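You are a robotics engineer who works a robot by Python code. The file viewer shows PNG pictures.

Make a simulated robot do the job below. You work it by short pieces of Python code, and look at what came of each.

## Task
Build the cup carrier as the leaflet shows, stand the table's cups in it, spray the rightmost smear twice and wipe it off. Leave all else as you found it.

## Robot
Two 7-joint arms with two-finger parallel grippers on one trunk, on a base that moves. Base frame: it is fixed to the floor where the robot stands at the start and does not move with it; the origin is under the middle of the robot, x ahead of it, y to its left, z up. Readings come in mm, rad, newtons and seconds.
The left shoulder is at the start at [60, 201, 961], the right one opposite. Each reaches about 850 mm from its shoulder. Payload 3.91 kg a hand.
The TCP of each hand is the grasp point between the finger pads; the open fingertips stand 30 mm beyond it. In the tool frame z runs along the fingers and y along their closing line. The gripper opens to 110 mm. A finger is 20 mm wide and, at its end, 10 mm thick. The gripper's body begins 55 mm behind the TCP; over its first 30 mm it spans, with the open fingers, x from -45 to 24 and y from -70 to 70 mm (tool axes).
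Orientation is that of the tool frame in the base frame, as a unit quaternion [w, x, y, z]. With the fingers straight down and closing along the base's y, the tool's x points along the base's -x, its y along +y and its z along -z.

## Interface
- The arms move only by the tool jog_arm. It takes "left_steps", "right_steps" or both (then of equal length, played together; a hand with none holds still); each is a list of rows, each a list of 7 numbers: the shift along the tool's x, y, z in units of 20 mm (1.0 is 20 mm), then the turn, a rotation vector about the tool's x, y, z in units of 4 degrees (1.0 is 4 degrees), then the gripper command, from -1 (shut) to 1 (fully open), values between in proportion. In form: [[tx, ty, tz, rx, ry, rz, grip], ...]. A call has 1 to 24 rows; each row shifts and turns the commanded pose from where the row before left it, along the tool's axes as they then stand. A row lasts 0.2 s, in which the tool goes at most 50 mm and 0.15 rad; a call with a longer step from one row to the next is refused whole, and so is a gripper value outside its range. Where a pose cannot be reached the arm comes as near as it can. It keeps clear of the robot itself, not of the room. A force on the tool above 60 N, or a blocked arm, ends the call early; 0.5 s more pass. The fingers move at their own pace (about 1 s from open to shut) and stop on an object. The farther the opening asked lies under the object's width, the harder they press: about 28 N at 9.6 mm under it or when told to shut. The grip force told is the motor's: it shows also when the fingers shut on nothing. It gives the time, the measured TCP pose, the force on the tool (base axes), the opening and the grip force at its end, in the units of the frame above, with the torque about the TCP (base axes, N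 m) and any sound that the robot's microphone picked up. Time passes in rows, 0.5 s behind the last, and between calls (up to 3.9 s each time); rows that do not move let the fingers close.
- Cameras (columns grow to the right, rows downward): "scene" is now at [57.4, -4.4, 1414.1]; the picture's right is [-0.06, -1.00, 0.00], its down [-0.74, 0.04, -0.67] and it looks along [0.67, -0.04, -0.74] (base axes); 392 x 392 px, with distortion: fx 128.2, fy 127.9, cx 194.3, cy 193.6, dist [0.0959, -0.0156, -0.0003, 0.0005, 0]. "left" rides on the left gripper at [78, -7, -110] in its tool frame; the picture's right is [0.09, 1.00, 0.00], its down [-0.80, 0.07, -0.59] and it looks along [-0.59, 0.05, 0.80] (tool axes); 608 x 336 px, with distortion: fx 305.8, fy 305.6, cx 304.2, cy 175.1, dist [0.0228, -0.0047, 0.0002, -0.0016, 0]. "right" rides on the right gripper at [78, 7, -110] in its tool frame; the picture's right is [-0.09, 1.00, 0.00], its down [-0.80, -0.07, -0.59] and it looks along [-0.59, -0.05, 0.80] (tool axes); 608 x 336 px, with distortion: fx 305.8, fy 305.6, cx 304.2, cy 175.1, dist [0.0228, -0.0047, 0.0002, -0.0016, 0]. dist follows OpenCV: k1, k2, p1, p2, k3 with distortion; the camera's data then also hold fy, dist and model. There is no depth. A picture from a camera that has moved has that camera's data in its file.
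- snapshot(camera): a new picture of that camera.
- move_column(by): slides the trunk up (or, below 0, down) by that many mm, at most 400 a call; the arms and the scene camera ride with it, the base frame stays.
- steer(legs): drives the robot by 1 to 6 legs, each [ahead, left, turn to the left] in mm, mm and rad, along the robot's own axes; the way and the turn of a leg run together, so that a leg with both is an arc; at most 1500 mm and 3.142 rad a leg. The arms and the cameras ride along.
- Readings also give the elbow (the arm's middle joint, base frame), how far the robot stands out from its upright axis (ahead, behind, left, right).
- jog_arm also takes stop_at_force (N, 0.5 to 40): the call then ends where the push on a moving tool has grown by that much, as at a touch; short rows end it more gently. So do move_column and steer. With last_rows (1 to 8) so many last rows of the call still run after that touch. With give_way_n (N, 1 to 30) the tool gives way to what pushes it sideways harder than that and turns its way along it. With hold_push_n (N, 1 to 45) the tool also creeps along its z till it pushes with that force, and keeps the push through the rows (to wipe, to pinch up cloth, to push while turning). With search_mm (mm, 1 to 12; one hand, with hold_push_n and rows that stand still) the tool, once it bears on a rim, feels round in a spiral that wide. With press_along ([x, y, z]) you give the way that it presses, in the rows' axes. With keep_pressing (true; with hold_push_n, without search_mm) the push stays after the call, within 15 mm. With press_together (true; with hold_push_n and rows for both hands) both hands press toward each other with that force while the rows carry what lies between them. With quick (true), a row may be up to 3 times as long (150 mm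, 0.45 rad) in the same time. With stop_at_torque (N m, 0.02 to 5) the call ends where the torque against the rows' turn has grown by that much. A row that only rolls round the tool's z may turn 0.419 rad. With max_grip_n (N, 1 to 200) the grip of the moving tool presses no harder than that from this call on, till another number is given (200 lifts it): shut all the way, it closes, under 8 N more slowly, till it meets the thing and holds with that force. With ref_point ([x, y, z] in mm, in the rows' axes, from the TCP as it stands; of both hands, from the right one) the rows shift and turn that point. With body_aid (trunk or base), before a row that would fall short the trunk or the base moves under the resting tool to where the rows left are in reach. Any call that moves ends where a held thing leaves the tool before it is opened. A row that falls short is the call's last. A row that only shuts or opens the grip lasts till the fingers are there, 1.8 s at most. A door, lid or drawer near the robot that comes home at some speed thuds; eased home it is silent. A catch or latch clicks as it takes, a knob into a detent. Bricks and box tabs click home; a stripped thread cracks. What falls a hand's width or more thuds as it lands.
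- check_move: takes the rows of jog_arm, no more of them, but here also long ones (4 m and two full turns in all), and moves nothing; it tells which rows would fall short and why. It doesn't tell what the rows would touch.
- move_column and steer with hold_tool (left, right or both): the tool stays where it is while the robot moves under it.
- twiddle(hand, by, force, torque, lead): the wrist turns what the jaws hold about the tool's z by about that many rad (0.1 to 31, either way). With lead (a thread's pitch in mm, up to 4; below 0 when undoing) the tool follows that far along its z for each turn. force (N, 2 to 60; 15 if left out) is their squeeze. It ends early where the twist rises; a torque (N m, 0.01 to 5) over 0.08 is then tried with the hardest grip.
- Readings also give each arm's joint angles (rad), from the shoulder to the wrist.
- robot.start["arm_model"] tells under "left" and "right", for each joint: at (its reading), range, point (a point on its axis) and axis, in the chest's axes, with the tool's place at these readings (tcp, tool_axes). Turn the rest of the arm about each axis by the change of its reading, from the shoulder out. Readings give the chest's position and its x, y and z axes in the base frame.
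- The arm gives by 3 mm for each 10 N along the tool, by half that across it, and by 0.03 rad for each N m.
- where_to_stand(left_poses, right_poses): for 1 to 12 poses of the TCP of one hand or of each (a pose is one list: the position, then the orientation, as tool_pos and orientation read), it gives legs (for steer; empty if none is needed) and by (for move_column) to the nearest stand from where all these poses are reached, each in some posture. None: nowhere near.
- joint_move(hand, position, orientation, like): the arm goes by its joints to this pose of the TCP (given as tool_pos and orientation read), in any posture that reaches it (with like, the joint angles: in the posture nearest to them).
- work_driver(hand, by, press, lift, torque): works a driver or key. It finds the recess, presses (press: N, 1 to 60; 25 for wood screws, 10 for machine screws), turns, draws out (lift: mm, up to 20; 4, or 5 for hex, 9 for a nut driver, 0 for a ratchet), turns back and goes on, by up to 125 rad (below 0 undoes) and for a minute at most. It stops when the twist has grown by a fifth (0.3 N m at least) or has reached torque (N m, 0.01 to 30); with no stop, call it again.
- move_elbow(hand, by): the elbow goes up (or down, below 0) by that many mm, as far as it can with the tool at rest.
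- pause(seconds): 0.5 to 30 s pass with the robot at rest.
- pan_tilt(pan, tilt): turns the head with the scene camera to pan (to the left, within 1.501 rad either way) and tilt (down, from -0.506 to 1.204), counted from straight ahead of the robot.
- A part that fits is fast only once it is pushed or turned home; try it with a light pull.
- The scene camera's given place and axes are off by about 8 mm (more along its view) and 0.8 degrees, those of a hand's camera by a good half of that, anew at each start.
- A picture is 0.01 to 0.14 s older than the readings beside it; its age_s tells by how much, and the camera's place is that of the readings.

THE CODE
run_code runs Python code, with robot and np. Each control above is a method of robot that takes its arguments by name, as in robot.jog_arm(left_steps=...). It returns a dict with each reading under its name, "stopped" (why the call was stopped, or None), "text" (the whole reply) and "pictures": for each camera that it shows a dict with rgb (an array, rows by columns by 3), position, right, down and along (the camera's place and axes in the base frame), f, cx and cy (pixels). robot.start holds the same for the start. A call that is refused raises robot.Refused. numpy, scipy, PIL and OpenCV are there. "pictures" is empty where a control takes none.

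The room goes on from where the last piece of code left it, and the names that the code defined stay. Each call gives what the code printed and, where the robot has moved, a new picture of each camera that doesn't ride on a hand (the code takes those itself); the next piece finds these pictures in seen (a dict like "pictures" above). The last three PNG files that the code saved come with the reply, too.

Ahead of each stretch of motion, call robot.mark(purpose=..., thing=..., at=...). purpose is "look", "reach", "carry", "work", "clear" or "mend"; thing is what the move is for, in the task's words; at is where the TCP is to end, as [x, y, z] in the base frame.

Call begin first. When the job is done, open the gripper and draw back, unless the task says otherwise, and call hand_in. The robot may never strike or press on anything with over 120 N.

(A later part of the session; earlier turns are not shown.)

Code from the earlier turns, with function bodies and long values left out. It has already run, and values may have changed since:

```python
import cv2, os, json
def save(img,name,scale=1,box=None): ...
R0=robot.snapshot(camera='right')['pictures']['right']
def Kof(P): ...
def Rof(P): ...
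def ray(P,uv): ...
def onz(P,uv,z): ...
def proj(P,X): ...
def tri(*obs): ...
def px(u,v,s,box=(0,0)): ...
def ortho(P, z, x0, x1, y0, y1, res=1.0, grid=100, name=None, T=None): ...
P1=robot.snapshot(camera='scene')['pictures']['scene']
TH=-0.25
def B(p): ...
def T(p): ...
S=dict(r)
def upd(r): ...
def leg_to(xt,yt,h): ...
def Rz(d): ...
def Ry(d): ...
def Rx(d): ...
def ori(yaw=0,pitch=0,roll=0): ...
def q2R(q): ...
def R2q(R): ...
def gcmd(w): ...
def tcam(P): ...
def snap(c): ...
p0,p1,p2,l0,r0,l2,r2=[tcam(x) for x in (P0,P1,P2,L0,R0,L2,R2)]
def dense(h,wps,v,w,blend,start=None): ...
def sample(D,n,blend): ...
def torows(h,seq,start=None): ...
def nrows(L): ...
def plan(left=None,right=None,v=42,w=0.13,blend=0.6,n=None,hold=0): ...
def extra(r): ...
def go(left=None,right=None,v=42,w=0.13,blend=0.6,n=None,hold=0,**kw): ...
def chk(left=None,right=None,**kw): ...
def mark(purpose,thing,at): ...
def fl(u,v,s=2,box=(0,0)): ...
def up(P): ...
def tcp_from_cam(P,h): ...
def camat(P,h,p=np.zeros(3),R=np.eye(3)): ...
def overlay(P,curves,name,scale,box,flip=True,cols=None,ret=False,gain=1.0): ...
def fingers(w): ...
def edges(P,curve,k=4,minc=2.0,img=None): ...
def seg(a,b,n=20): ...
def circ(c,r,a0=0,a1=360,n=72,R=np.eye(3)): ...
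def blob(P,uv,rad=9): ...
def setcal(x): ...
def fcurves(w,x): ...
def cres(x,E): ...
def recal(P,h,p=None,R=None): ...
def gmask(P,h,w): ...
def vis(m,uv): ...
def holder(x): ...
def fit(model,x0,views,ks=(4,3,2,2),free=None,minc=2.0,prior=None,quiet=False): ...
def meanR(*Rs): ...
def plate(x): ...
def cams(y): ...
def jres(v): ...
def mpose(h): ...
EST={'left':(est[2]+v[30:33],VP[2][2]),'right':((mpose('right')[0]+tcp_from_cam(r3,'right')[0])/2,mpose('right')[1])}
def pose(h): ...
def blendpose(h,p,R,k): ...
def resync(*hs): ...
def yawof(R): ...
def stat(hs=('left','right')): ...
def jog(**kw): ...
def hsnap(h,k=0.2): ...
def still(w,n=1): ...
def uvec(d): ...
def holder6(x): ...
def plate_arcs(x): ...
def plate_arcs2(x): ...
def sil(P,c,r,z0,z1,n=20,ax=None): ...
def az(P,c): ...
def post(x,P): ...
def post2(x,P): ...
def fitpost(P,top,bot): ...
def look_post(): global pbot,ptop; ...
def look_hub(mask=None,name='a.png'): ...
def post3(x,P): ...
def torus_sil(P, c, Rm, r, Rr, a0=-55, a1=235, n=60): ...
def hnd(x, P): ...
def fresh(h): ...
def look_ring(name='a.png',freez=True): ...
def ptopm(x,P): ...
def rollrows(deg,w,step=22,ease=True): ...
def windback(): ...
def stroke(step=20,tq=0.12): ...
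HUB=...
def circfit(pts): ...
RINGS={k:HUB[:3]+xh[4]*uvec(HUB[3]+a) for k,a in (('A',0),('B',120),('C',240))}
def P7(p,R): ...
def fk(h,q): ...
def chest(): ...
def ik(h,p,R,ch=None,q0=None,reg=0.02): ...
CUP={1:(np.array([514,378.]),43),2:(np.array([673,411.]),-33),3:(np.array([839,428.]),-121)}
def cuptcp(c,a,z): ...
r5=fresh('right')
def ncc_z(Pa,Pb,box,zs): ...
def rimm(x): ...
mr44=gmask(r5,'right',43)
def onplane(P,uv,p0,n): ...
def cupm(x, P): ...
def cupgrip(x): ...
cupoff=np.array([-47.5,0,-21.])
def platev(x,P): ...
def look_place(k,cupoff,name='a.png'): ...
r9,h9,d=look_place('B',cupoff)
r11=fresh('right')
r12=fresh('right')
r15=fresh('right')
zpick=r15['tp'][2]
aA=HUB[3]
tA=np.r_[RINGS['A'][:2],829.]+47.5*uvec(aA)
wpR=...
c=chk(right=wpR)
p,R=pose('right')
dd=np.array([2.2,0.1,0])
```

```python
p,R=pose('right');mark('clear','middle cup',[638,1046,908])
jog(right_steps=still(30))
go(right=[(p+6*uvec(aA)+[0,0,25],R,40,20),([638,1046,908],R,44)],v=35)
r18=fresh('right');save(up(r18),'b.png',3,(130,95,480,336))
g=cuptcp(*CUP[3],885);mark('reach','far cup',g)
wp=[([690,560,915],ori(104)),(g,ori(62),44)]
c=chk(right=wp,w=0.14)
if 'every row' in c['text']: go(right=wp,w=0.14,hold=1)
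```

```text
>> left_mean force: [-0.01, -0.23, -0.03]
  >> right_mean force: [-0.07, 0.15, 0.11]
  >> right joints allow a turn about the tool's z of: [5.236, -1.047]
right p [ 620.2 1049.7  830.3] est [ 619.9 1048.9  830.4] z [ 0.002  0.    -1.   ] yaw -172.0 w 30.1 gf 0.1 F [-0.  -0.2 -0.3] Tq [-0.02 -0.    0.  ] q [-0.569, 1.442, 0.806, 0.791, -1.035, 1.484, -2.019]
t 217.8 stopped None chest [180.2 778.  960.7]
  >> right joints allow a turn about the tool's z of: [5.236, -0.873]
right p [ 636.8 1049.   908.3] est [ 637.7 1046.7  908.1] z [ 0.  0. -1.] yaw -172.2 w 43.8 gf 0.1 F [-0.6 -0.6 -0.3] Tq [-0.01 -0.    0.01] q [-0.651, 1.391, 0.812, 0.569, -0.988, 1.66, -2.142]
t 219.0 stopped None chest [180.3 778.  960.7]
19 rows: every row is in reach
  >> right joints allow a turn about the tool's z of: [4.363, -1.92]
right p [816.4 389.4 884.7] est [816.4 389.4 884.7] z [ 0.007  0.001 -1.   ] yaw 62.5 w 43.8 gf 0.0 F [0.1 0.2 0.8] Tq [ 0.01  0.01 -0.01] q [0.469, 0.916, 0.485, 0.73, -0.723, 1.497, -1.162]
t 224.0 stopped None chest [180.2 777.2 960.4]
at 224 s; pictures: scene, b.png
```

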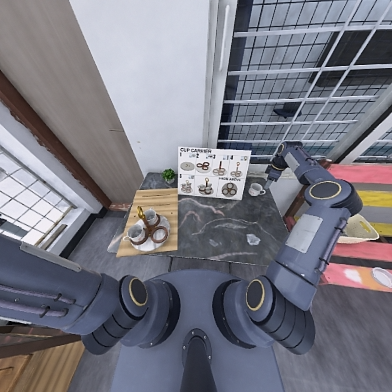

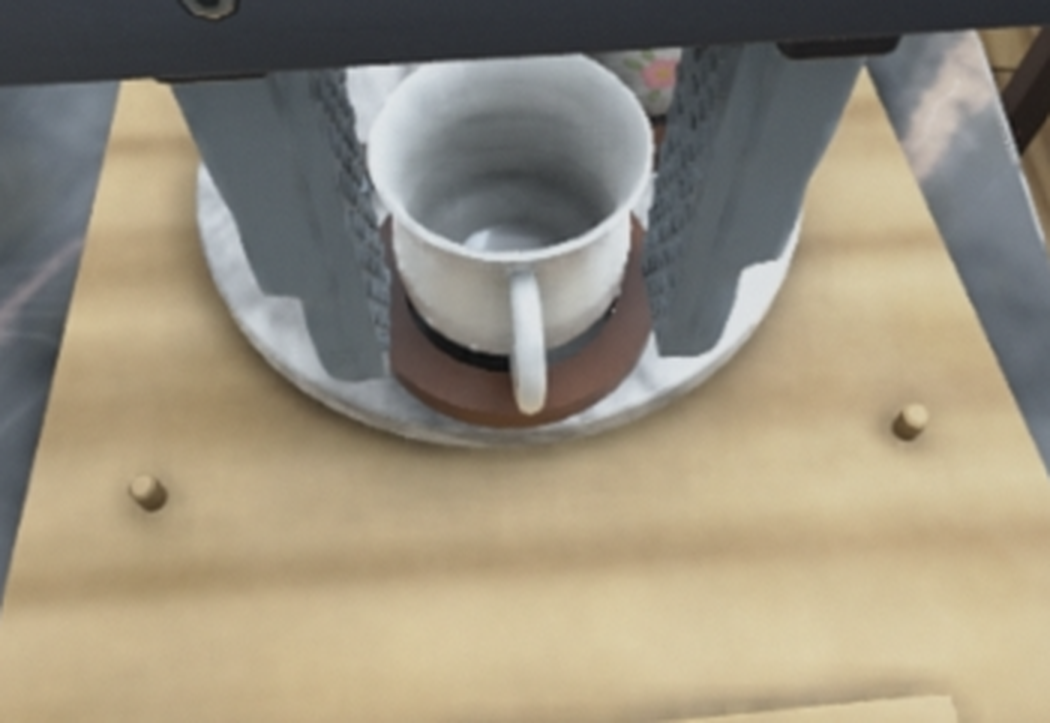

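```python
r19=fresh('right')
overlay(r19,cupm([832,434,828,-118,0,0],r19),'a.png',5,(170,95,440,300));save(up(r19),'c.png',2.5)
```

```text
at 224 s; pictures: a.png, c.png
```

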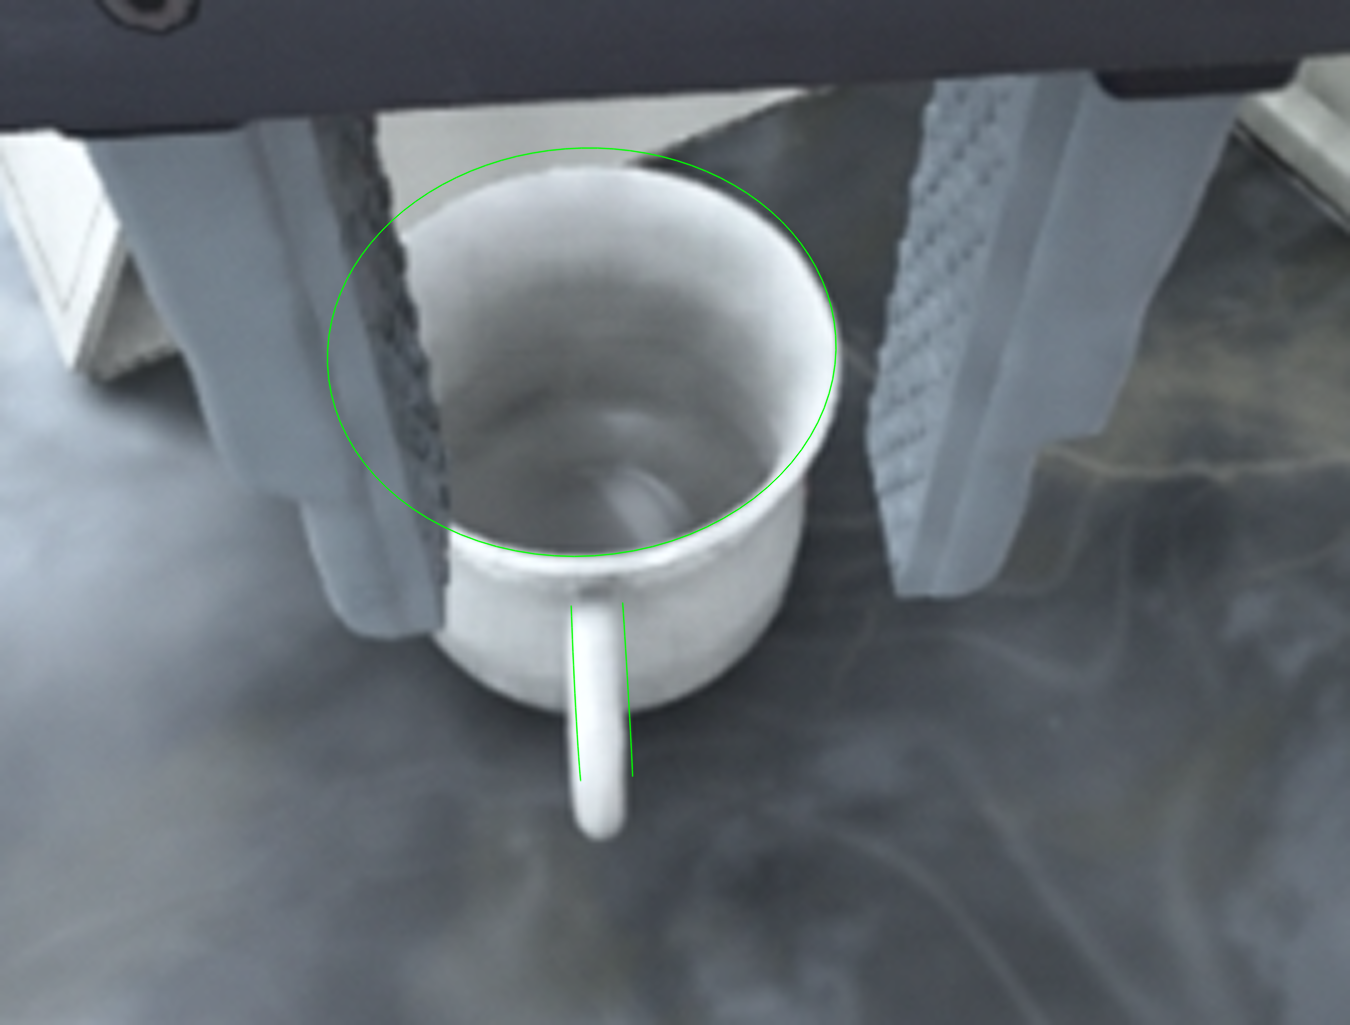

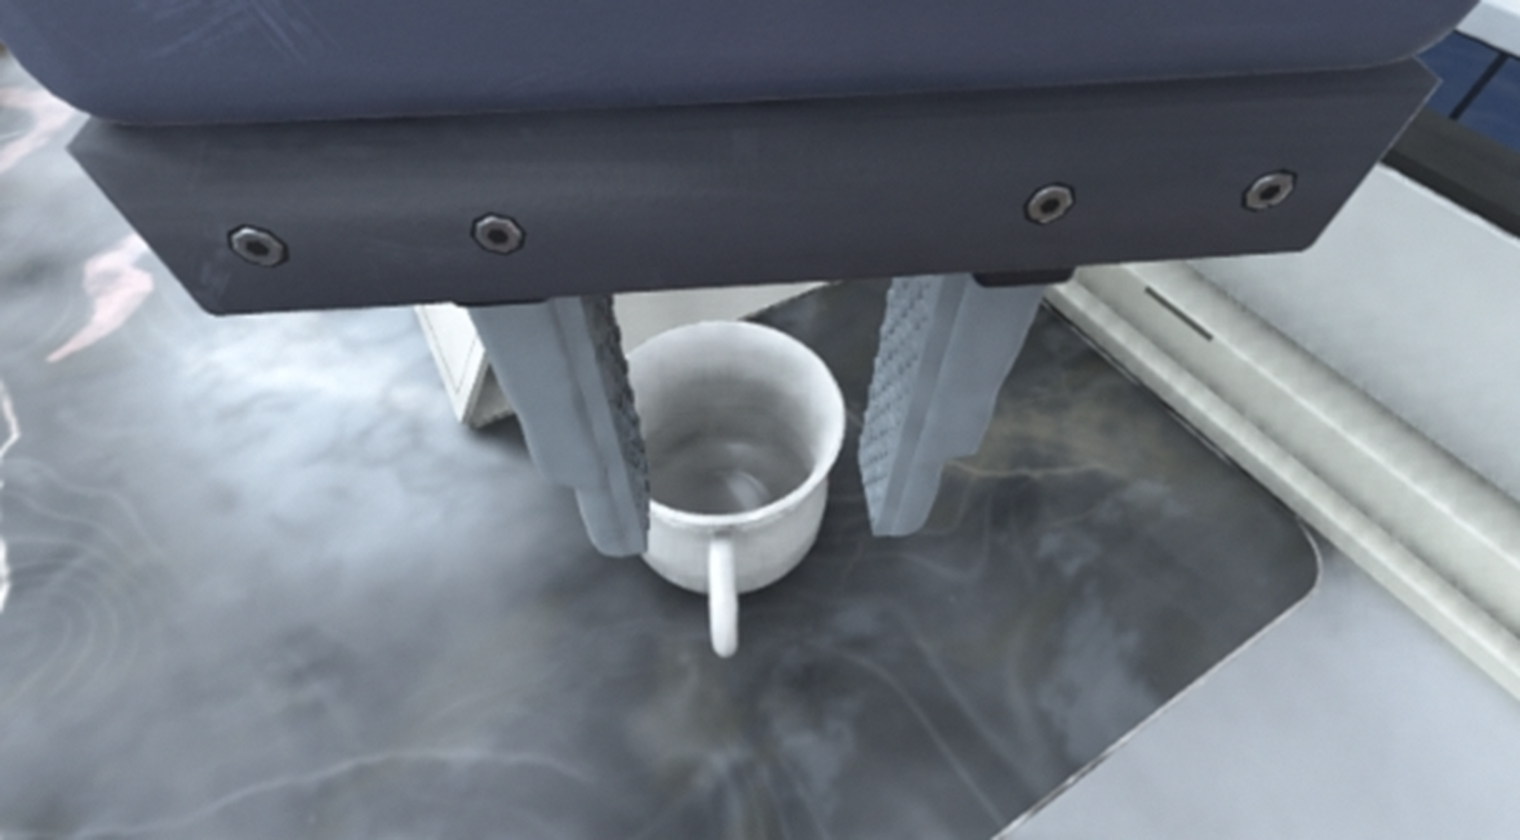

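```python
print(r19['raw'][0],r19['raw'][1][:,2],mpose('right')[0])
EST['right']=r19['raw'];r19=hsnap('right',0)
cc=circfit(np.array([onz(r19,fl(*a,5,(170,95)),828) for a in [(408,235),(600,165),(770,230),(840,370),(760,515),(590,572),(455,545)]]));print(cc)
x3=fit(cupm,[*cc[:3],-120,0,0],[(r19,mr44)],free=[0,1,3],ks=(2,1.5,1.5))
g,Rg=cupgrip(x3);print(g)
mark('reach','far cup',g)
out=3*uvec(x3[3])
go(right=[(g+out+[0,0,56],Rg,42),(g+out,Rg,36)],v=22,hold=1)
def handle_in_tool(P):
    # lateral offset from the handle's sides, depth from its tip
    m=gmask(P,'right',S['right_gripper_width']);return m
r20=fresh('right');save(up(r20)[95:250,130:480],'a.png',3.5);print(r20['tp'])
```

```text
[816.996 388.603 885.337] [ 0.006  0.001 -1.   ] [816.443 389.397 884.7  ]
[831.544 430.576 828.     33.771]
fit [ 830.97  431.15  828.   -119.08    0.      0.  ] mad 0.26 89
[807.395 388.762 808.   ]
  >> right joints allow a turn about the tool's z of: [4.363, -1.92]
right p [803.6 390.1 804.9] est [803.6 390.1 804.9] z [-0.003  0.    -1.   ] yaw 60.7 w 36.0 gf 0.2 F [-0.2 -0.3 -0.1] Tq [0. 0. 0.] q [0.552, 0.962, 0.489, 0.909, -0.764, 1.309, -1.068]
t 225.4 stopped None chest [180.2 777.2 960.2]
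[804.003 389.607 805.652]
at 225 s; pictures: scene, a.png
```

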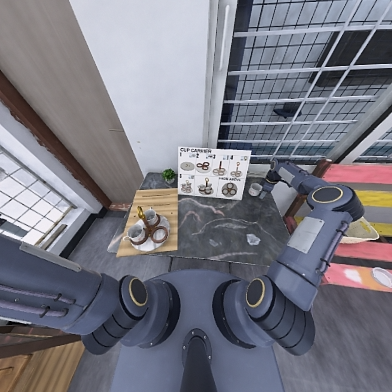

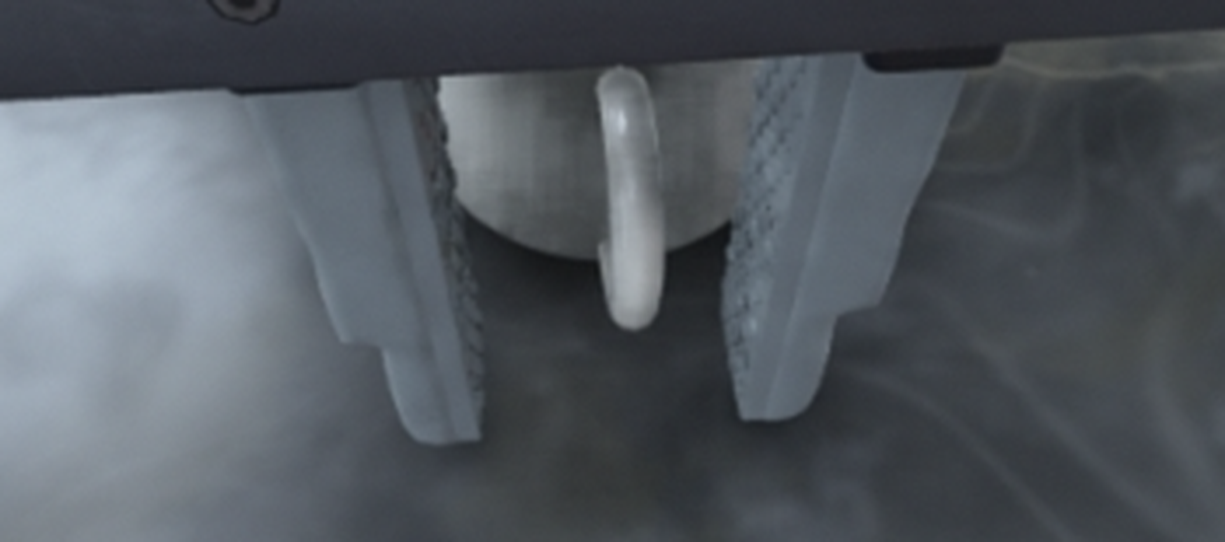

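```python
jog(right_steps=[[-2.4/20,-2.7/20,-1.4/20,0,0,0,gcmd(26)]]+still(0))
r21=fresh('right');zpick=r21['tp'][2];print(zpick);save(up(r21)[95:250,130:480],'b.png',3.5)
aC=HUB[3]+240;tC=np.r_[RINGS['C'][:2],829.]+48*uvec(aC)
p,R=pose('right')
wpR=[(p+[-3,0,35],R,0,20),([700,420,880],ori(62)),([540,780,885],ori(66)),([474,925,880],ori(aC-180)),(tC+[0,0,24],ori(aC-180),None,15)]
c=chk(right=wpR)
if 'every row' in c['text'] and 4<S['right_gripper_width']<8:
    mark('carry','far cup',tC);go(right=wpR,hold=1)
```

```text
>> right joints allow a turn about the tool's z of: [4.363, -1.92]
right p [806.8 390.3 806.3] est [807.4 390.4 806.9] z [-0.004 -0.001 -1.   ] yaw 60.7 w 6.2 gf 28.1 F [-0.2 -0.   0. ] Tq [-0.03 -0.05 -0.02] q [0.545, 0.969, 0.489, 0.89, -0.763, 1.319, -1.072]
t 226.3 stopped None chest [180.2 777.2 960.2]
806.3850580293208
22 rows: every row is in reach
  >> right joints allow a turn about the tool's z of: [3.665, -3.665]
right p [480.2 940.7 853.7] est [479.3 940.  853.2] z [-0.004  0.005 -1.   ] yaw 67.6 w 6.2 gf 28.2 F [-0.1 -0.2 -1.2] Tq [-0.03  0.04  0.04] q [-0.532, 0.946, 0.623, 1.669, -0.764, 1.122, 0.407]
t 231.7 stopped None chest [179.4 776.6 960.4]
at 232 s; pictures: scene, b.png
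```

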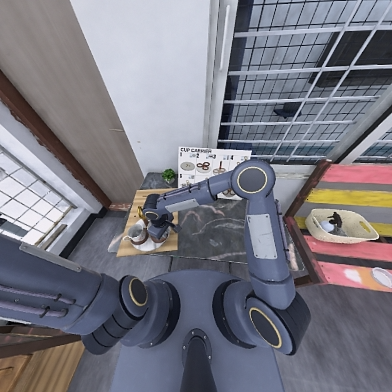

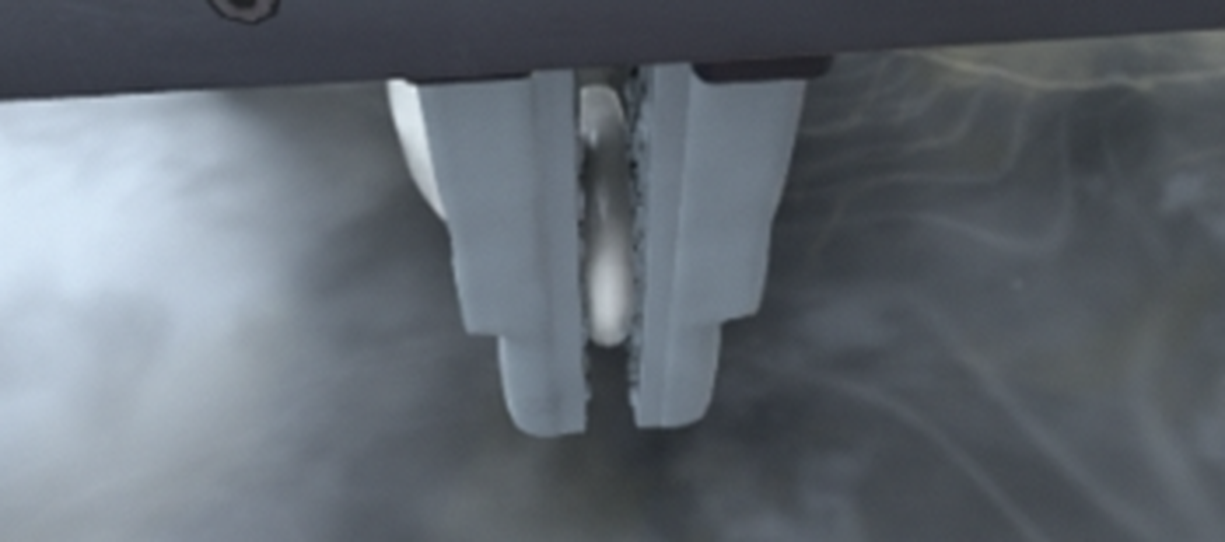

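```python
r22,h22_,d=look_place('C',cupoff)
```

```text
fit [ 518.96 1034.32  782.     12.  ] mad 0.31 74
fit [ 518.48 1033.87  783.79   12.  ] mad 0.25 74
ring-cup [ -0.414  -1.733 -83.168]
at 232 s; pictures: a.png
```

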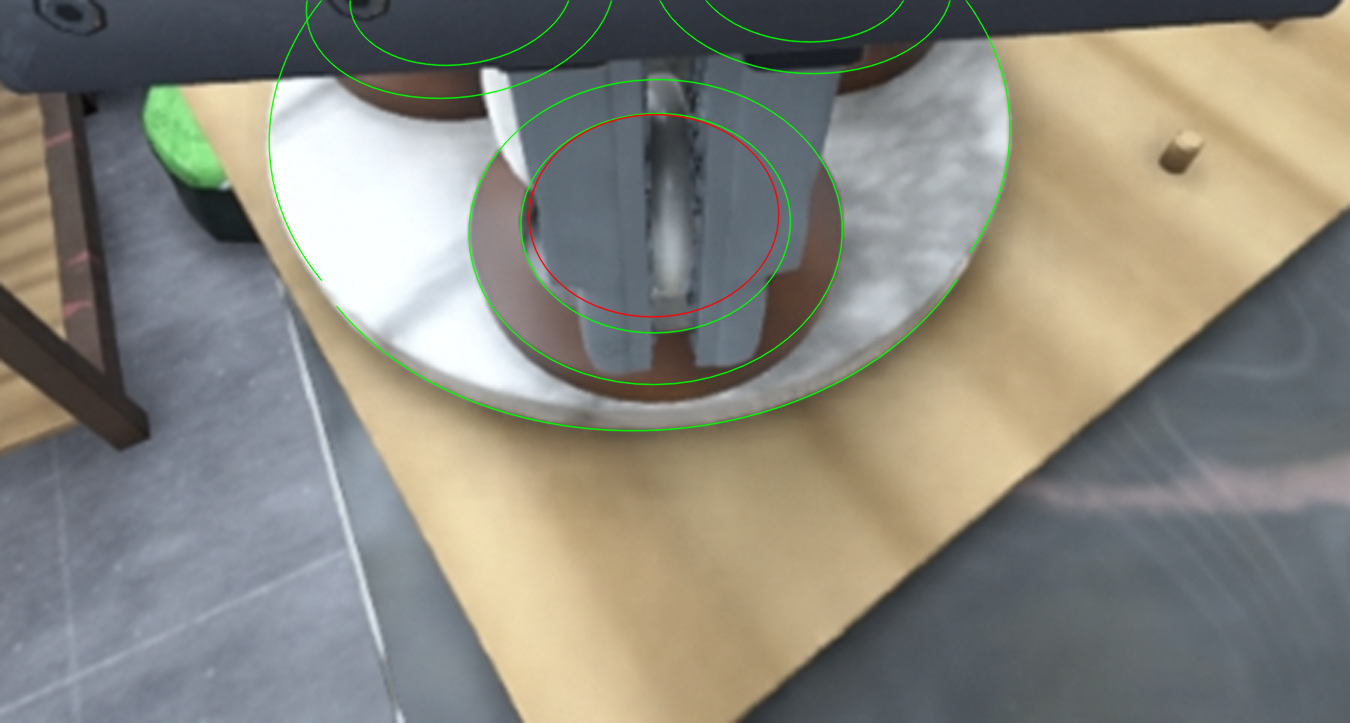

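```python
p,R=pose('right');dd=np.array([-1.0,-3.0,0])
r=go(right=[(p+dd+[0,0,-8],R,0),(p+dd+[0,0,-31],R,0)],v=3,stop_at_force=3)
r23,h23,d=look_place('C',np.array([-49,0,-21.5]))
save(R0['rgb'][::-1,::-1],'b.png',12,(280,115,345,215))
a=cv2.resize(P1['rgb'][250:330,300:392],None,fx=9,fy=9,interpolation=cv2.INTER_CUBIC);s=snap('scene');b=cv2.resize(s['rgb'][185:265,295:387],None,fx=9,fy=9,interpolation=cv2.INTER_CUBIC)
save(np.hstack([a,b]),'c.png');p6=s
```

```text
>> right joints allow a turn about the tool's z of: [3.665, -3.665]
  >> stopped in row 12 (right hand): the force on the tool changed by as much as was asked; the commanded pose now lies on the row's line, as far along as the tool got
right p [477.6 936.7 828.2] est [477.6 936.7 828.2] z [-0.001  0.004 -1.   ] yaw 67.6 w 6.2 gf 28.2 F [-0.3  0.4  0.3] Tq [-0.05 -0.   -0.04] q [-0.52, 0.983, 0.606, 1.705, -0.81, 1.065, 0.44]
t 234.6 stopped stopped in row 12 (right hand): the force on the tool changed by as much as was asked; the commanded pose now lies on the row's line, as far along as the tool got chest [179.4 776.6 960.1]
fit [ 517.63 1034.28  782.     12.  ] mad 0.32 46
fit [ 517.33 1033.84  783.57   12.  ] mad 0.2 45
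ring-cup [  0.254   0.377 -57.591]
at 235 s; pictures: scene, a.png, b.png, c.png
```

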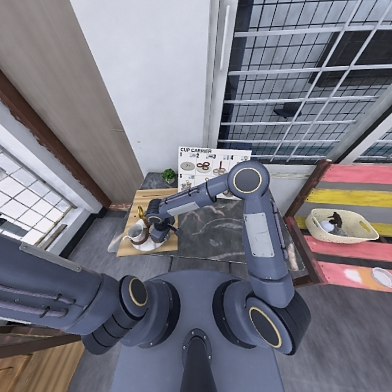

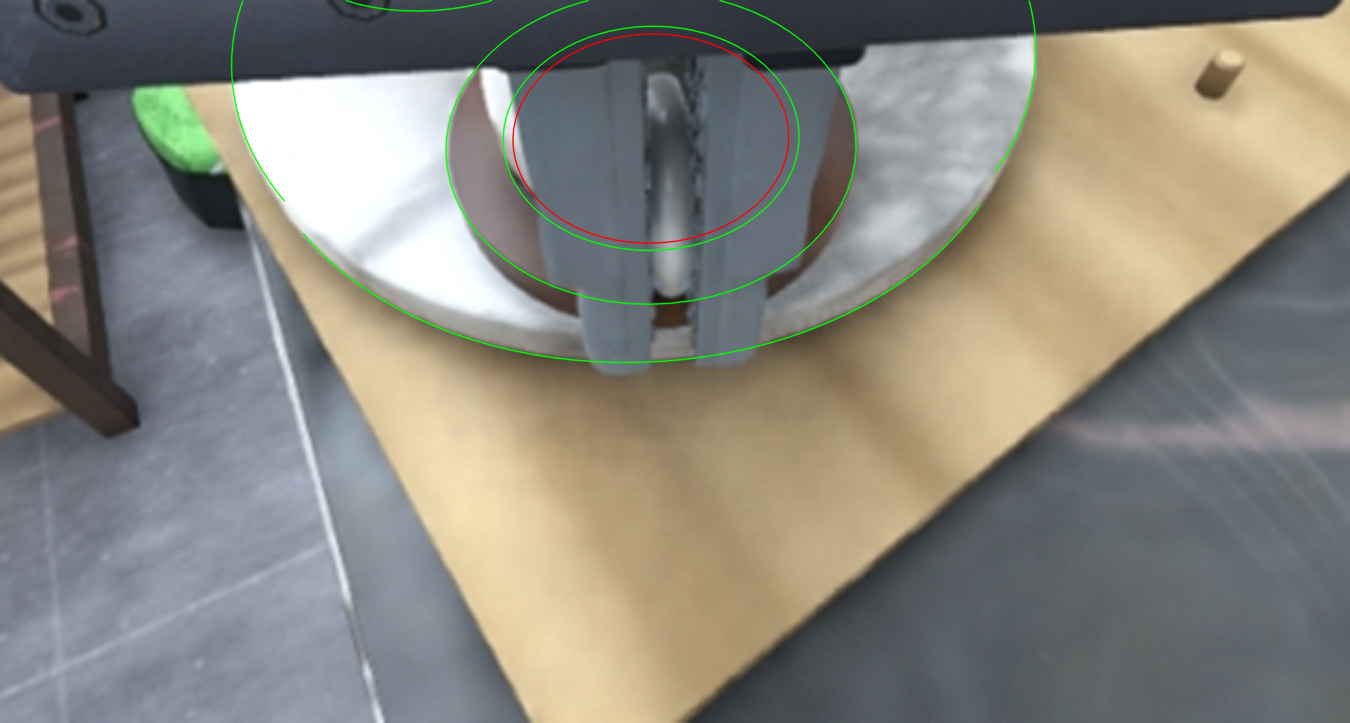

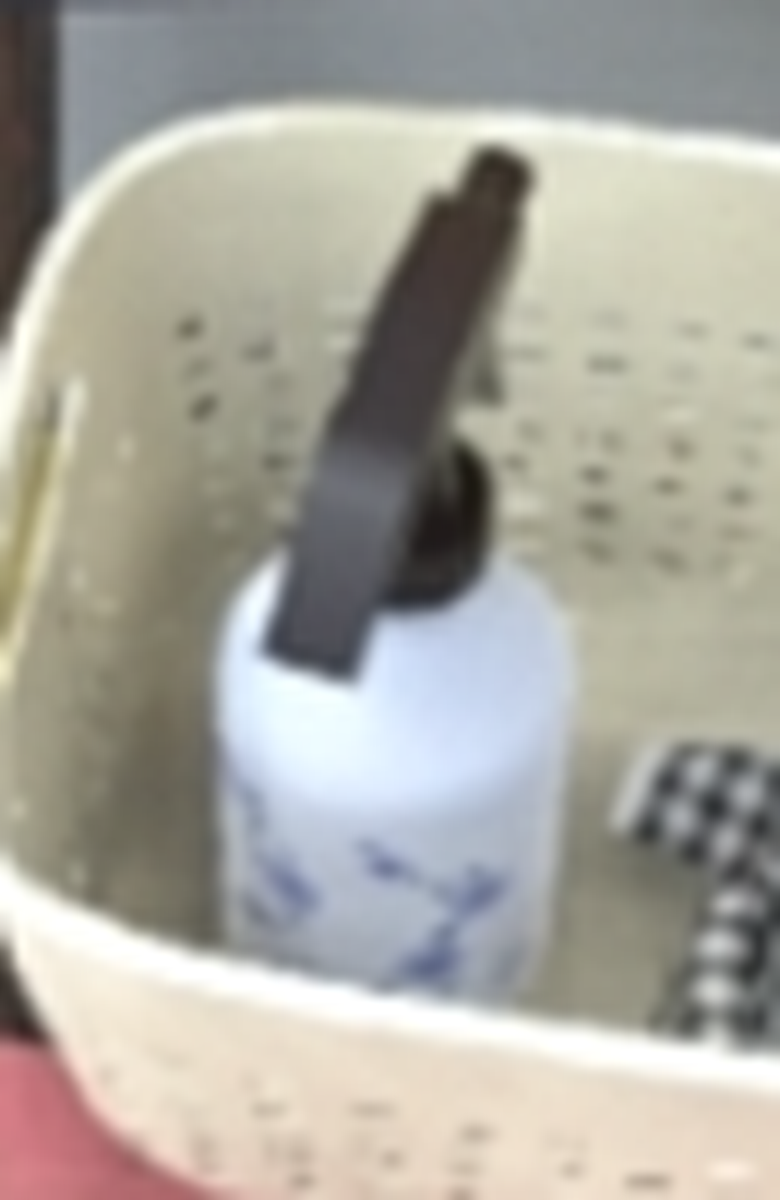

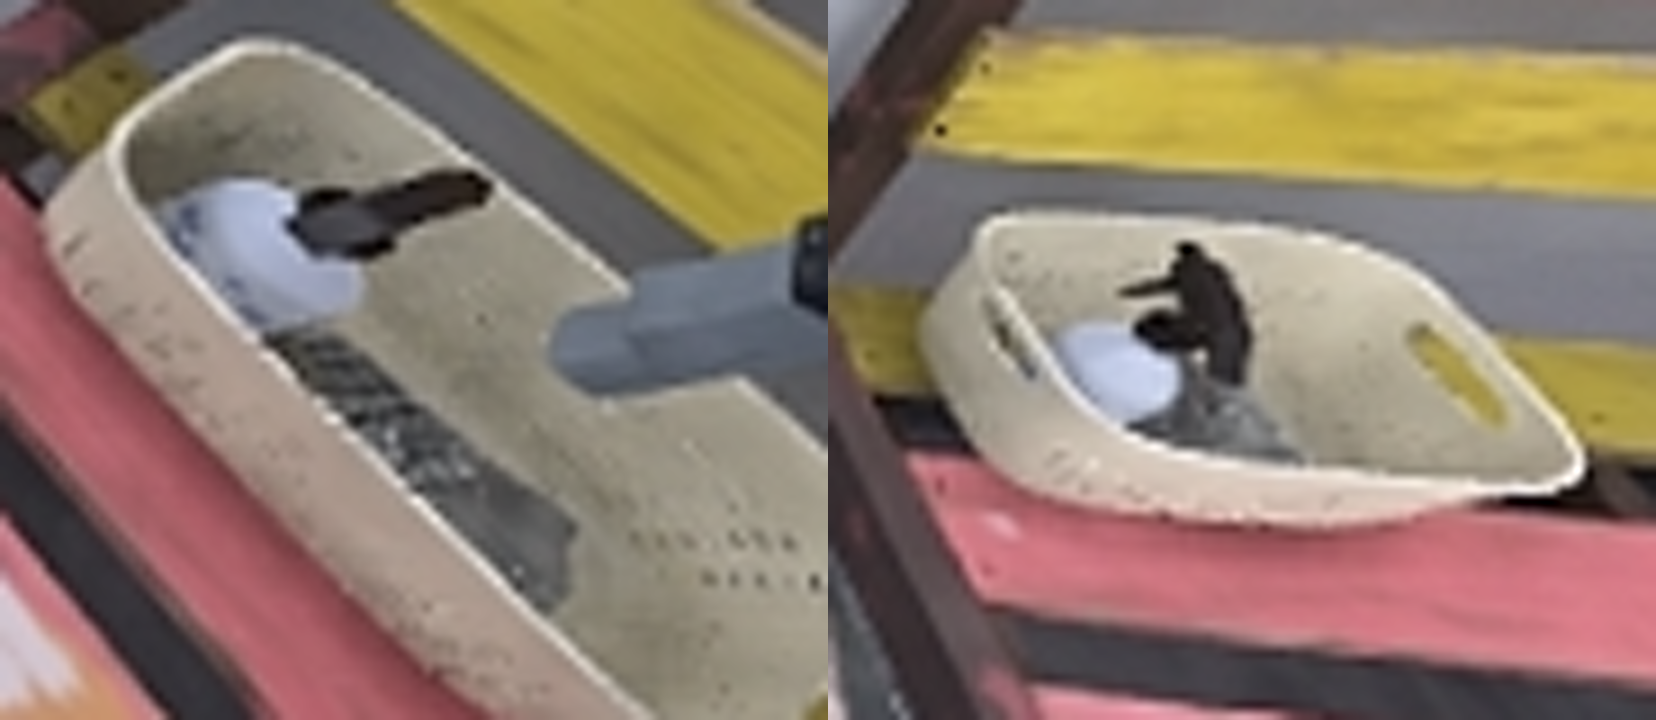

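```python
p,R=pose('right');mark('clear','far cup',[462,895,925])
jog(right_steps=still(30))
go(right=[(p+6*uvec(aC)+[0,0,25],R,50,20),([462,895,925],ori(66,6),110)],v=35)
r24=fresh('right');save(up(r24),'a.png',3,(80,95,530,336))
cr0=recal(r0,'right');bb=(295,185);bq=(280,115)
print('nozzle',tri((cr0,fl(497,160,12,bq)),(p6,px(1187-828,247,9,bb)),(p1,px(488,187,9,(300,250)))))
print('tail',tri((cr0,fl(310,668,12,bq)),(p6,px(1228-828,382,9,bb))))
print('trigger tip',tri((cr0,fl(485,395,12,bq)),(p6,px(1118-828,295,9,bb))))
print('collar',tri((cr0,fl(410,545,12,bq)),(p6,px(1158-828,333,9,bb))))
print('dot',tri((cr0,px(656,229,2)),(p6,px(1000-828,525,9,bb))))
print('screw',tri((cr0,fl(116,515,5,(248,106))),(p6,px(941-828,486,9,bb))))
print('slot L',tri((cr0,fl(172,272,5,(248,106))),(p6,px(1008-828,335,9,bb))))
a=ortho(cr0,650,550,1000,-380,60,0.8,grid=50);b=ortho(p6,650,550,1000,-380,60,0.8,grid=50);c=ortho(p0,650,550,1000,-380,60,0.8,grid=50);save(np.hstack([a,b,c]),'b.png')
save(up(r5),'c.png',6,(0,100,230,260))
```

```text
>> left_mean force: [-0.04, -0.08, -0.12]
  >> right_mean force: [0.28, 0.05, -0.35]
  >> right joints allow a turn about the tool's z of: [3.665, -3.665]
right p [477.3 936.6 828.5] est [477.6 936.8 828.1] z [-0.004  0.002 -1.   ] yaw 67.6 w 30.2 gf 0.2 F [-0.2 -0.8 -0.2] Tq [0.01 0.02 0.  ] q [-0.52, 0.983, 0.606, 1.705, -0.81, 1.068, 0.44]
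t 235.3 stopped None chest [179.4 776.6 960.1]
  >> right joints allow a turn about the tool's z of: [3.491, -3.84]
right p [463.  897.2 924.5] est [462.3 895.6 924.9] z [ 0.045  0.093 -0.995] yaw 66.2 w 110.0 gf 0.1 F [-0.   0.1  0.1] Tq [0.01 0.   0.01] q [-0.435, 0.672, 0.73, 1.829, -0.667, 1.119, 0.396]
t 236.8 stopped None chest [179.4 776.4 960.1]
nozzle (array([798.124, -90.327, 659.168]), [1.3, 0.6, 1.2])
tail (array([701.414, -74.079, 636.455]), [2.0, 2.0])
trigger tip (array([797.22 , -92.232, 593.877]), [0.6, 0.6])
collar (array([753.841, -84.422, 606.59 ]), [3.7, 3.7])
dot (array([659.79 , -19.332, 471.71 ]), [1.8, 1.8])
screw (array([687.213,   7.66 , 472.146]), [1.5, 1.5])
slot L (array([761.46 , -10.533, 578.402]), [3.0, 3.0])
at 237 s; pictures: scene, a.png, b.png, c.png
```

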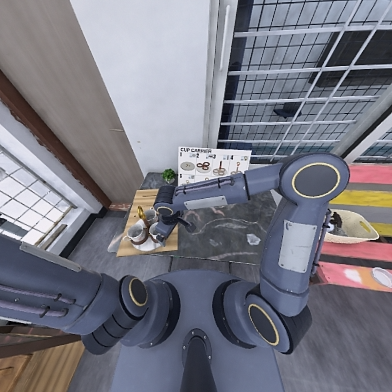

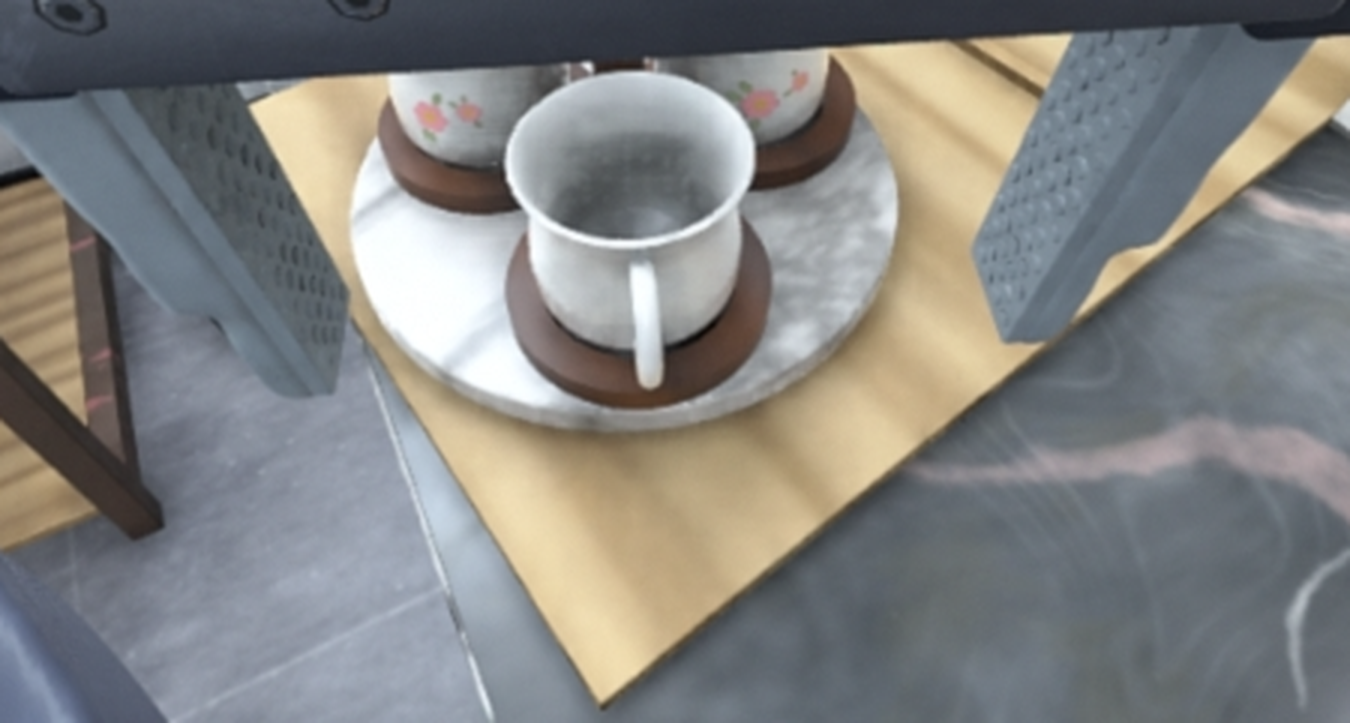

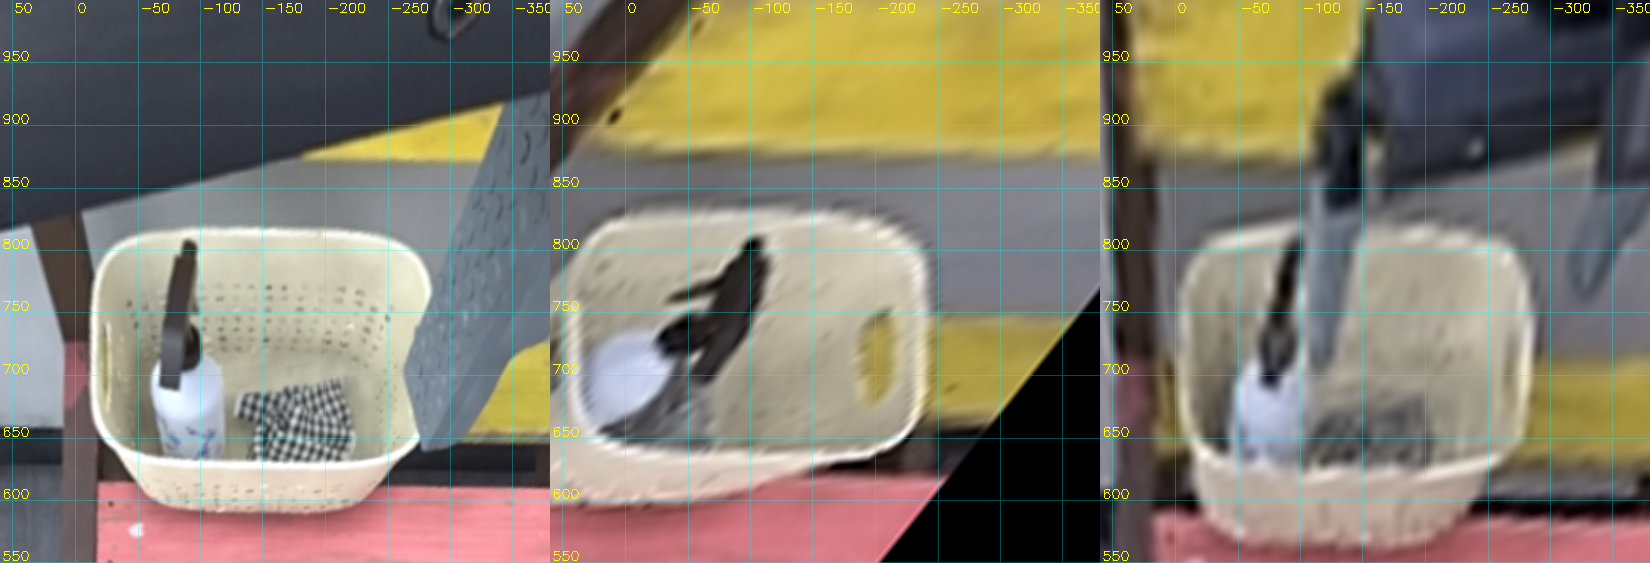

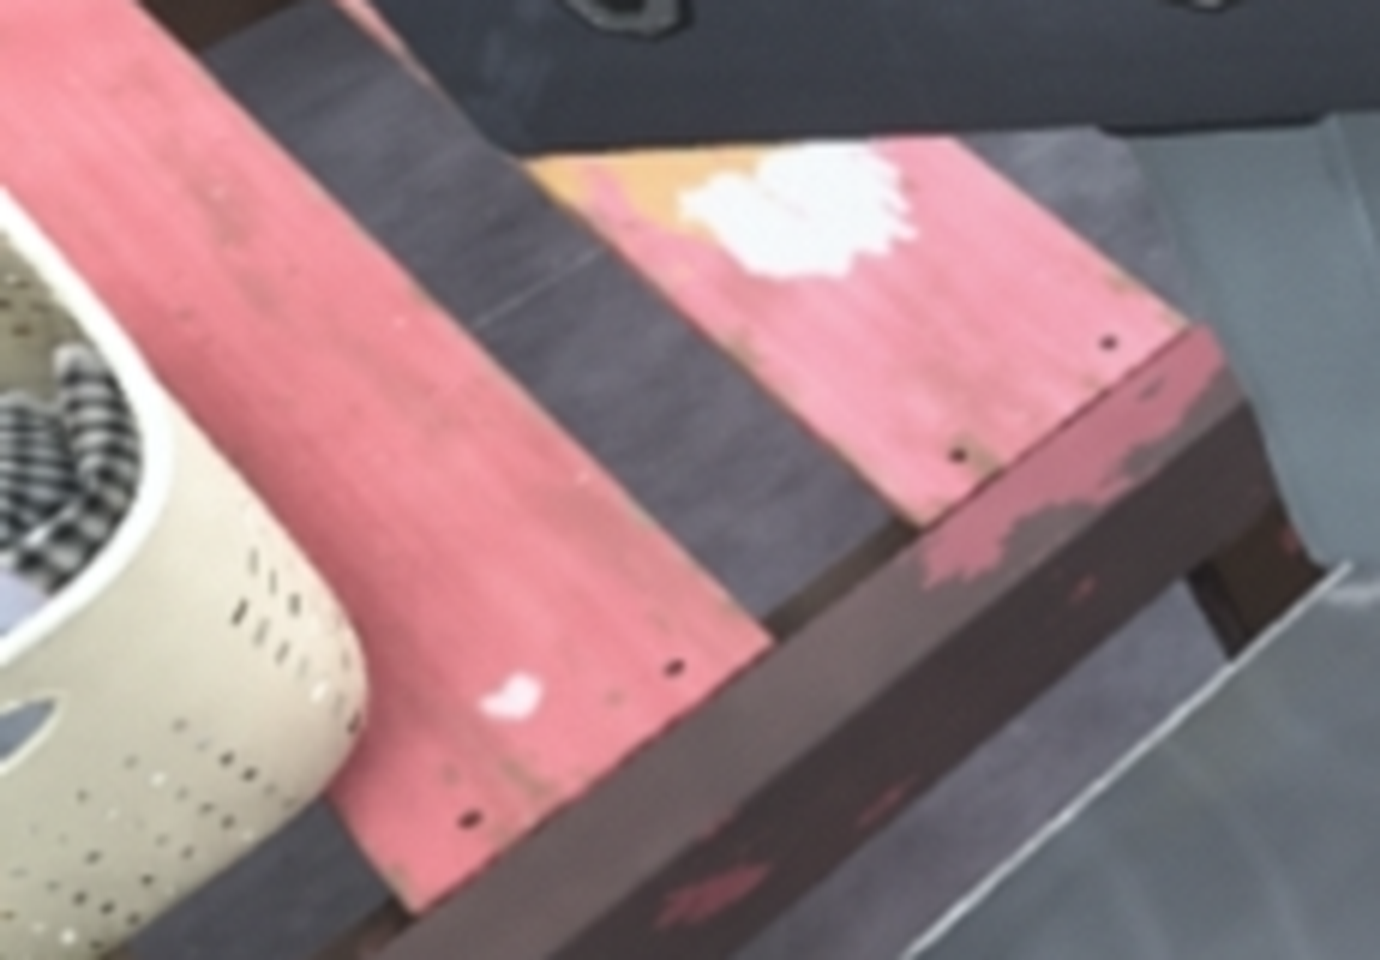

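```python
x,y,hd=S['robot x, y, heading'];rc=T([x,y,0]);hd=np.degrees(hd-TH);print(rc,hd)
loc=lambda pts:pts@Rz(hd).T+rc
print('screws',[ (tri((r9,fl(*a,3,(80,95))),(r11,fl(*b,4,(130,95))))[0]-rc)@Rz(hd) for a,b in [((1074,255),(1193,365)),((896,592),(973,693))]])
ims=[]
for z in (200,300):
    a=ortho(r11,z,-400,500,-100,500,1.5,grid=100,T=loc);b=ortho(r12,z,-400,500,-500,100,1.5,grid=100,T=loc);ims+=[a,b]
save(np.hstack(ims),'a.png')
save(np.hstack([ortho(p0,0,200,900,-300,700,1.3),ortho(p6,0,200,900,-300,700,1.3)]),'b.png')
```

```text
[181.179 777.082   0.   ] 4.010704565915763
screws [array([ 147.302, -262.01 ,  177.259]), array([242.126, 354.817, 872.991])]
at 237 s; pictures: a.png, b.png
```

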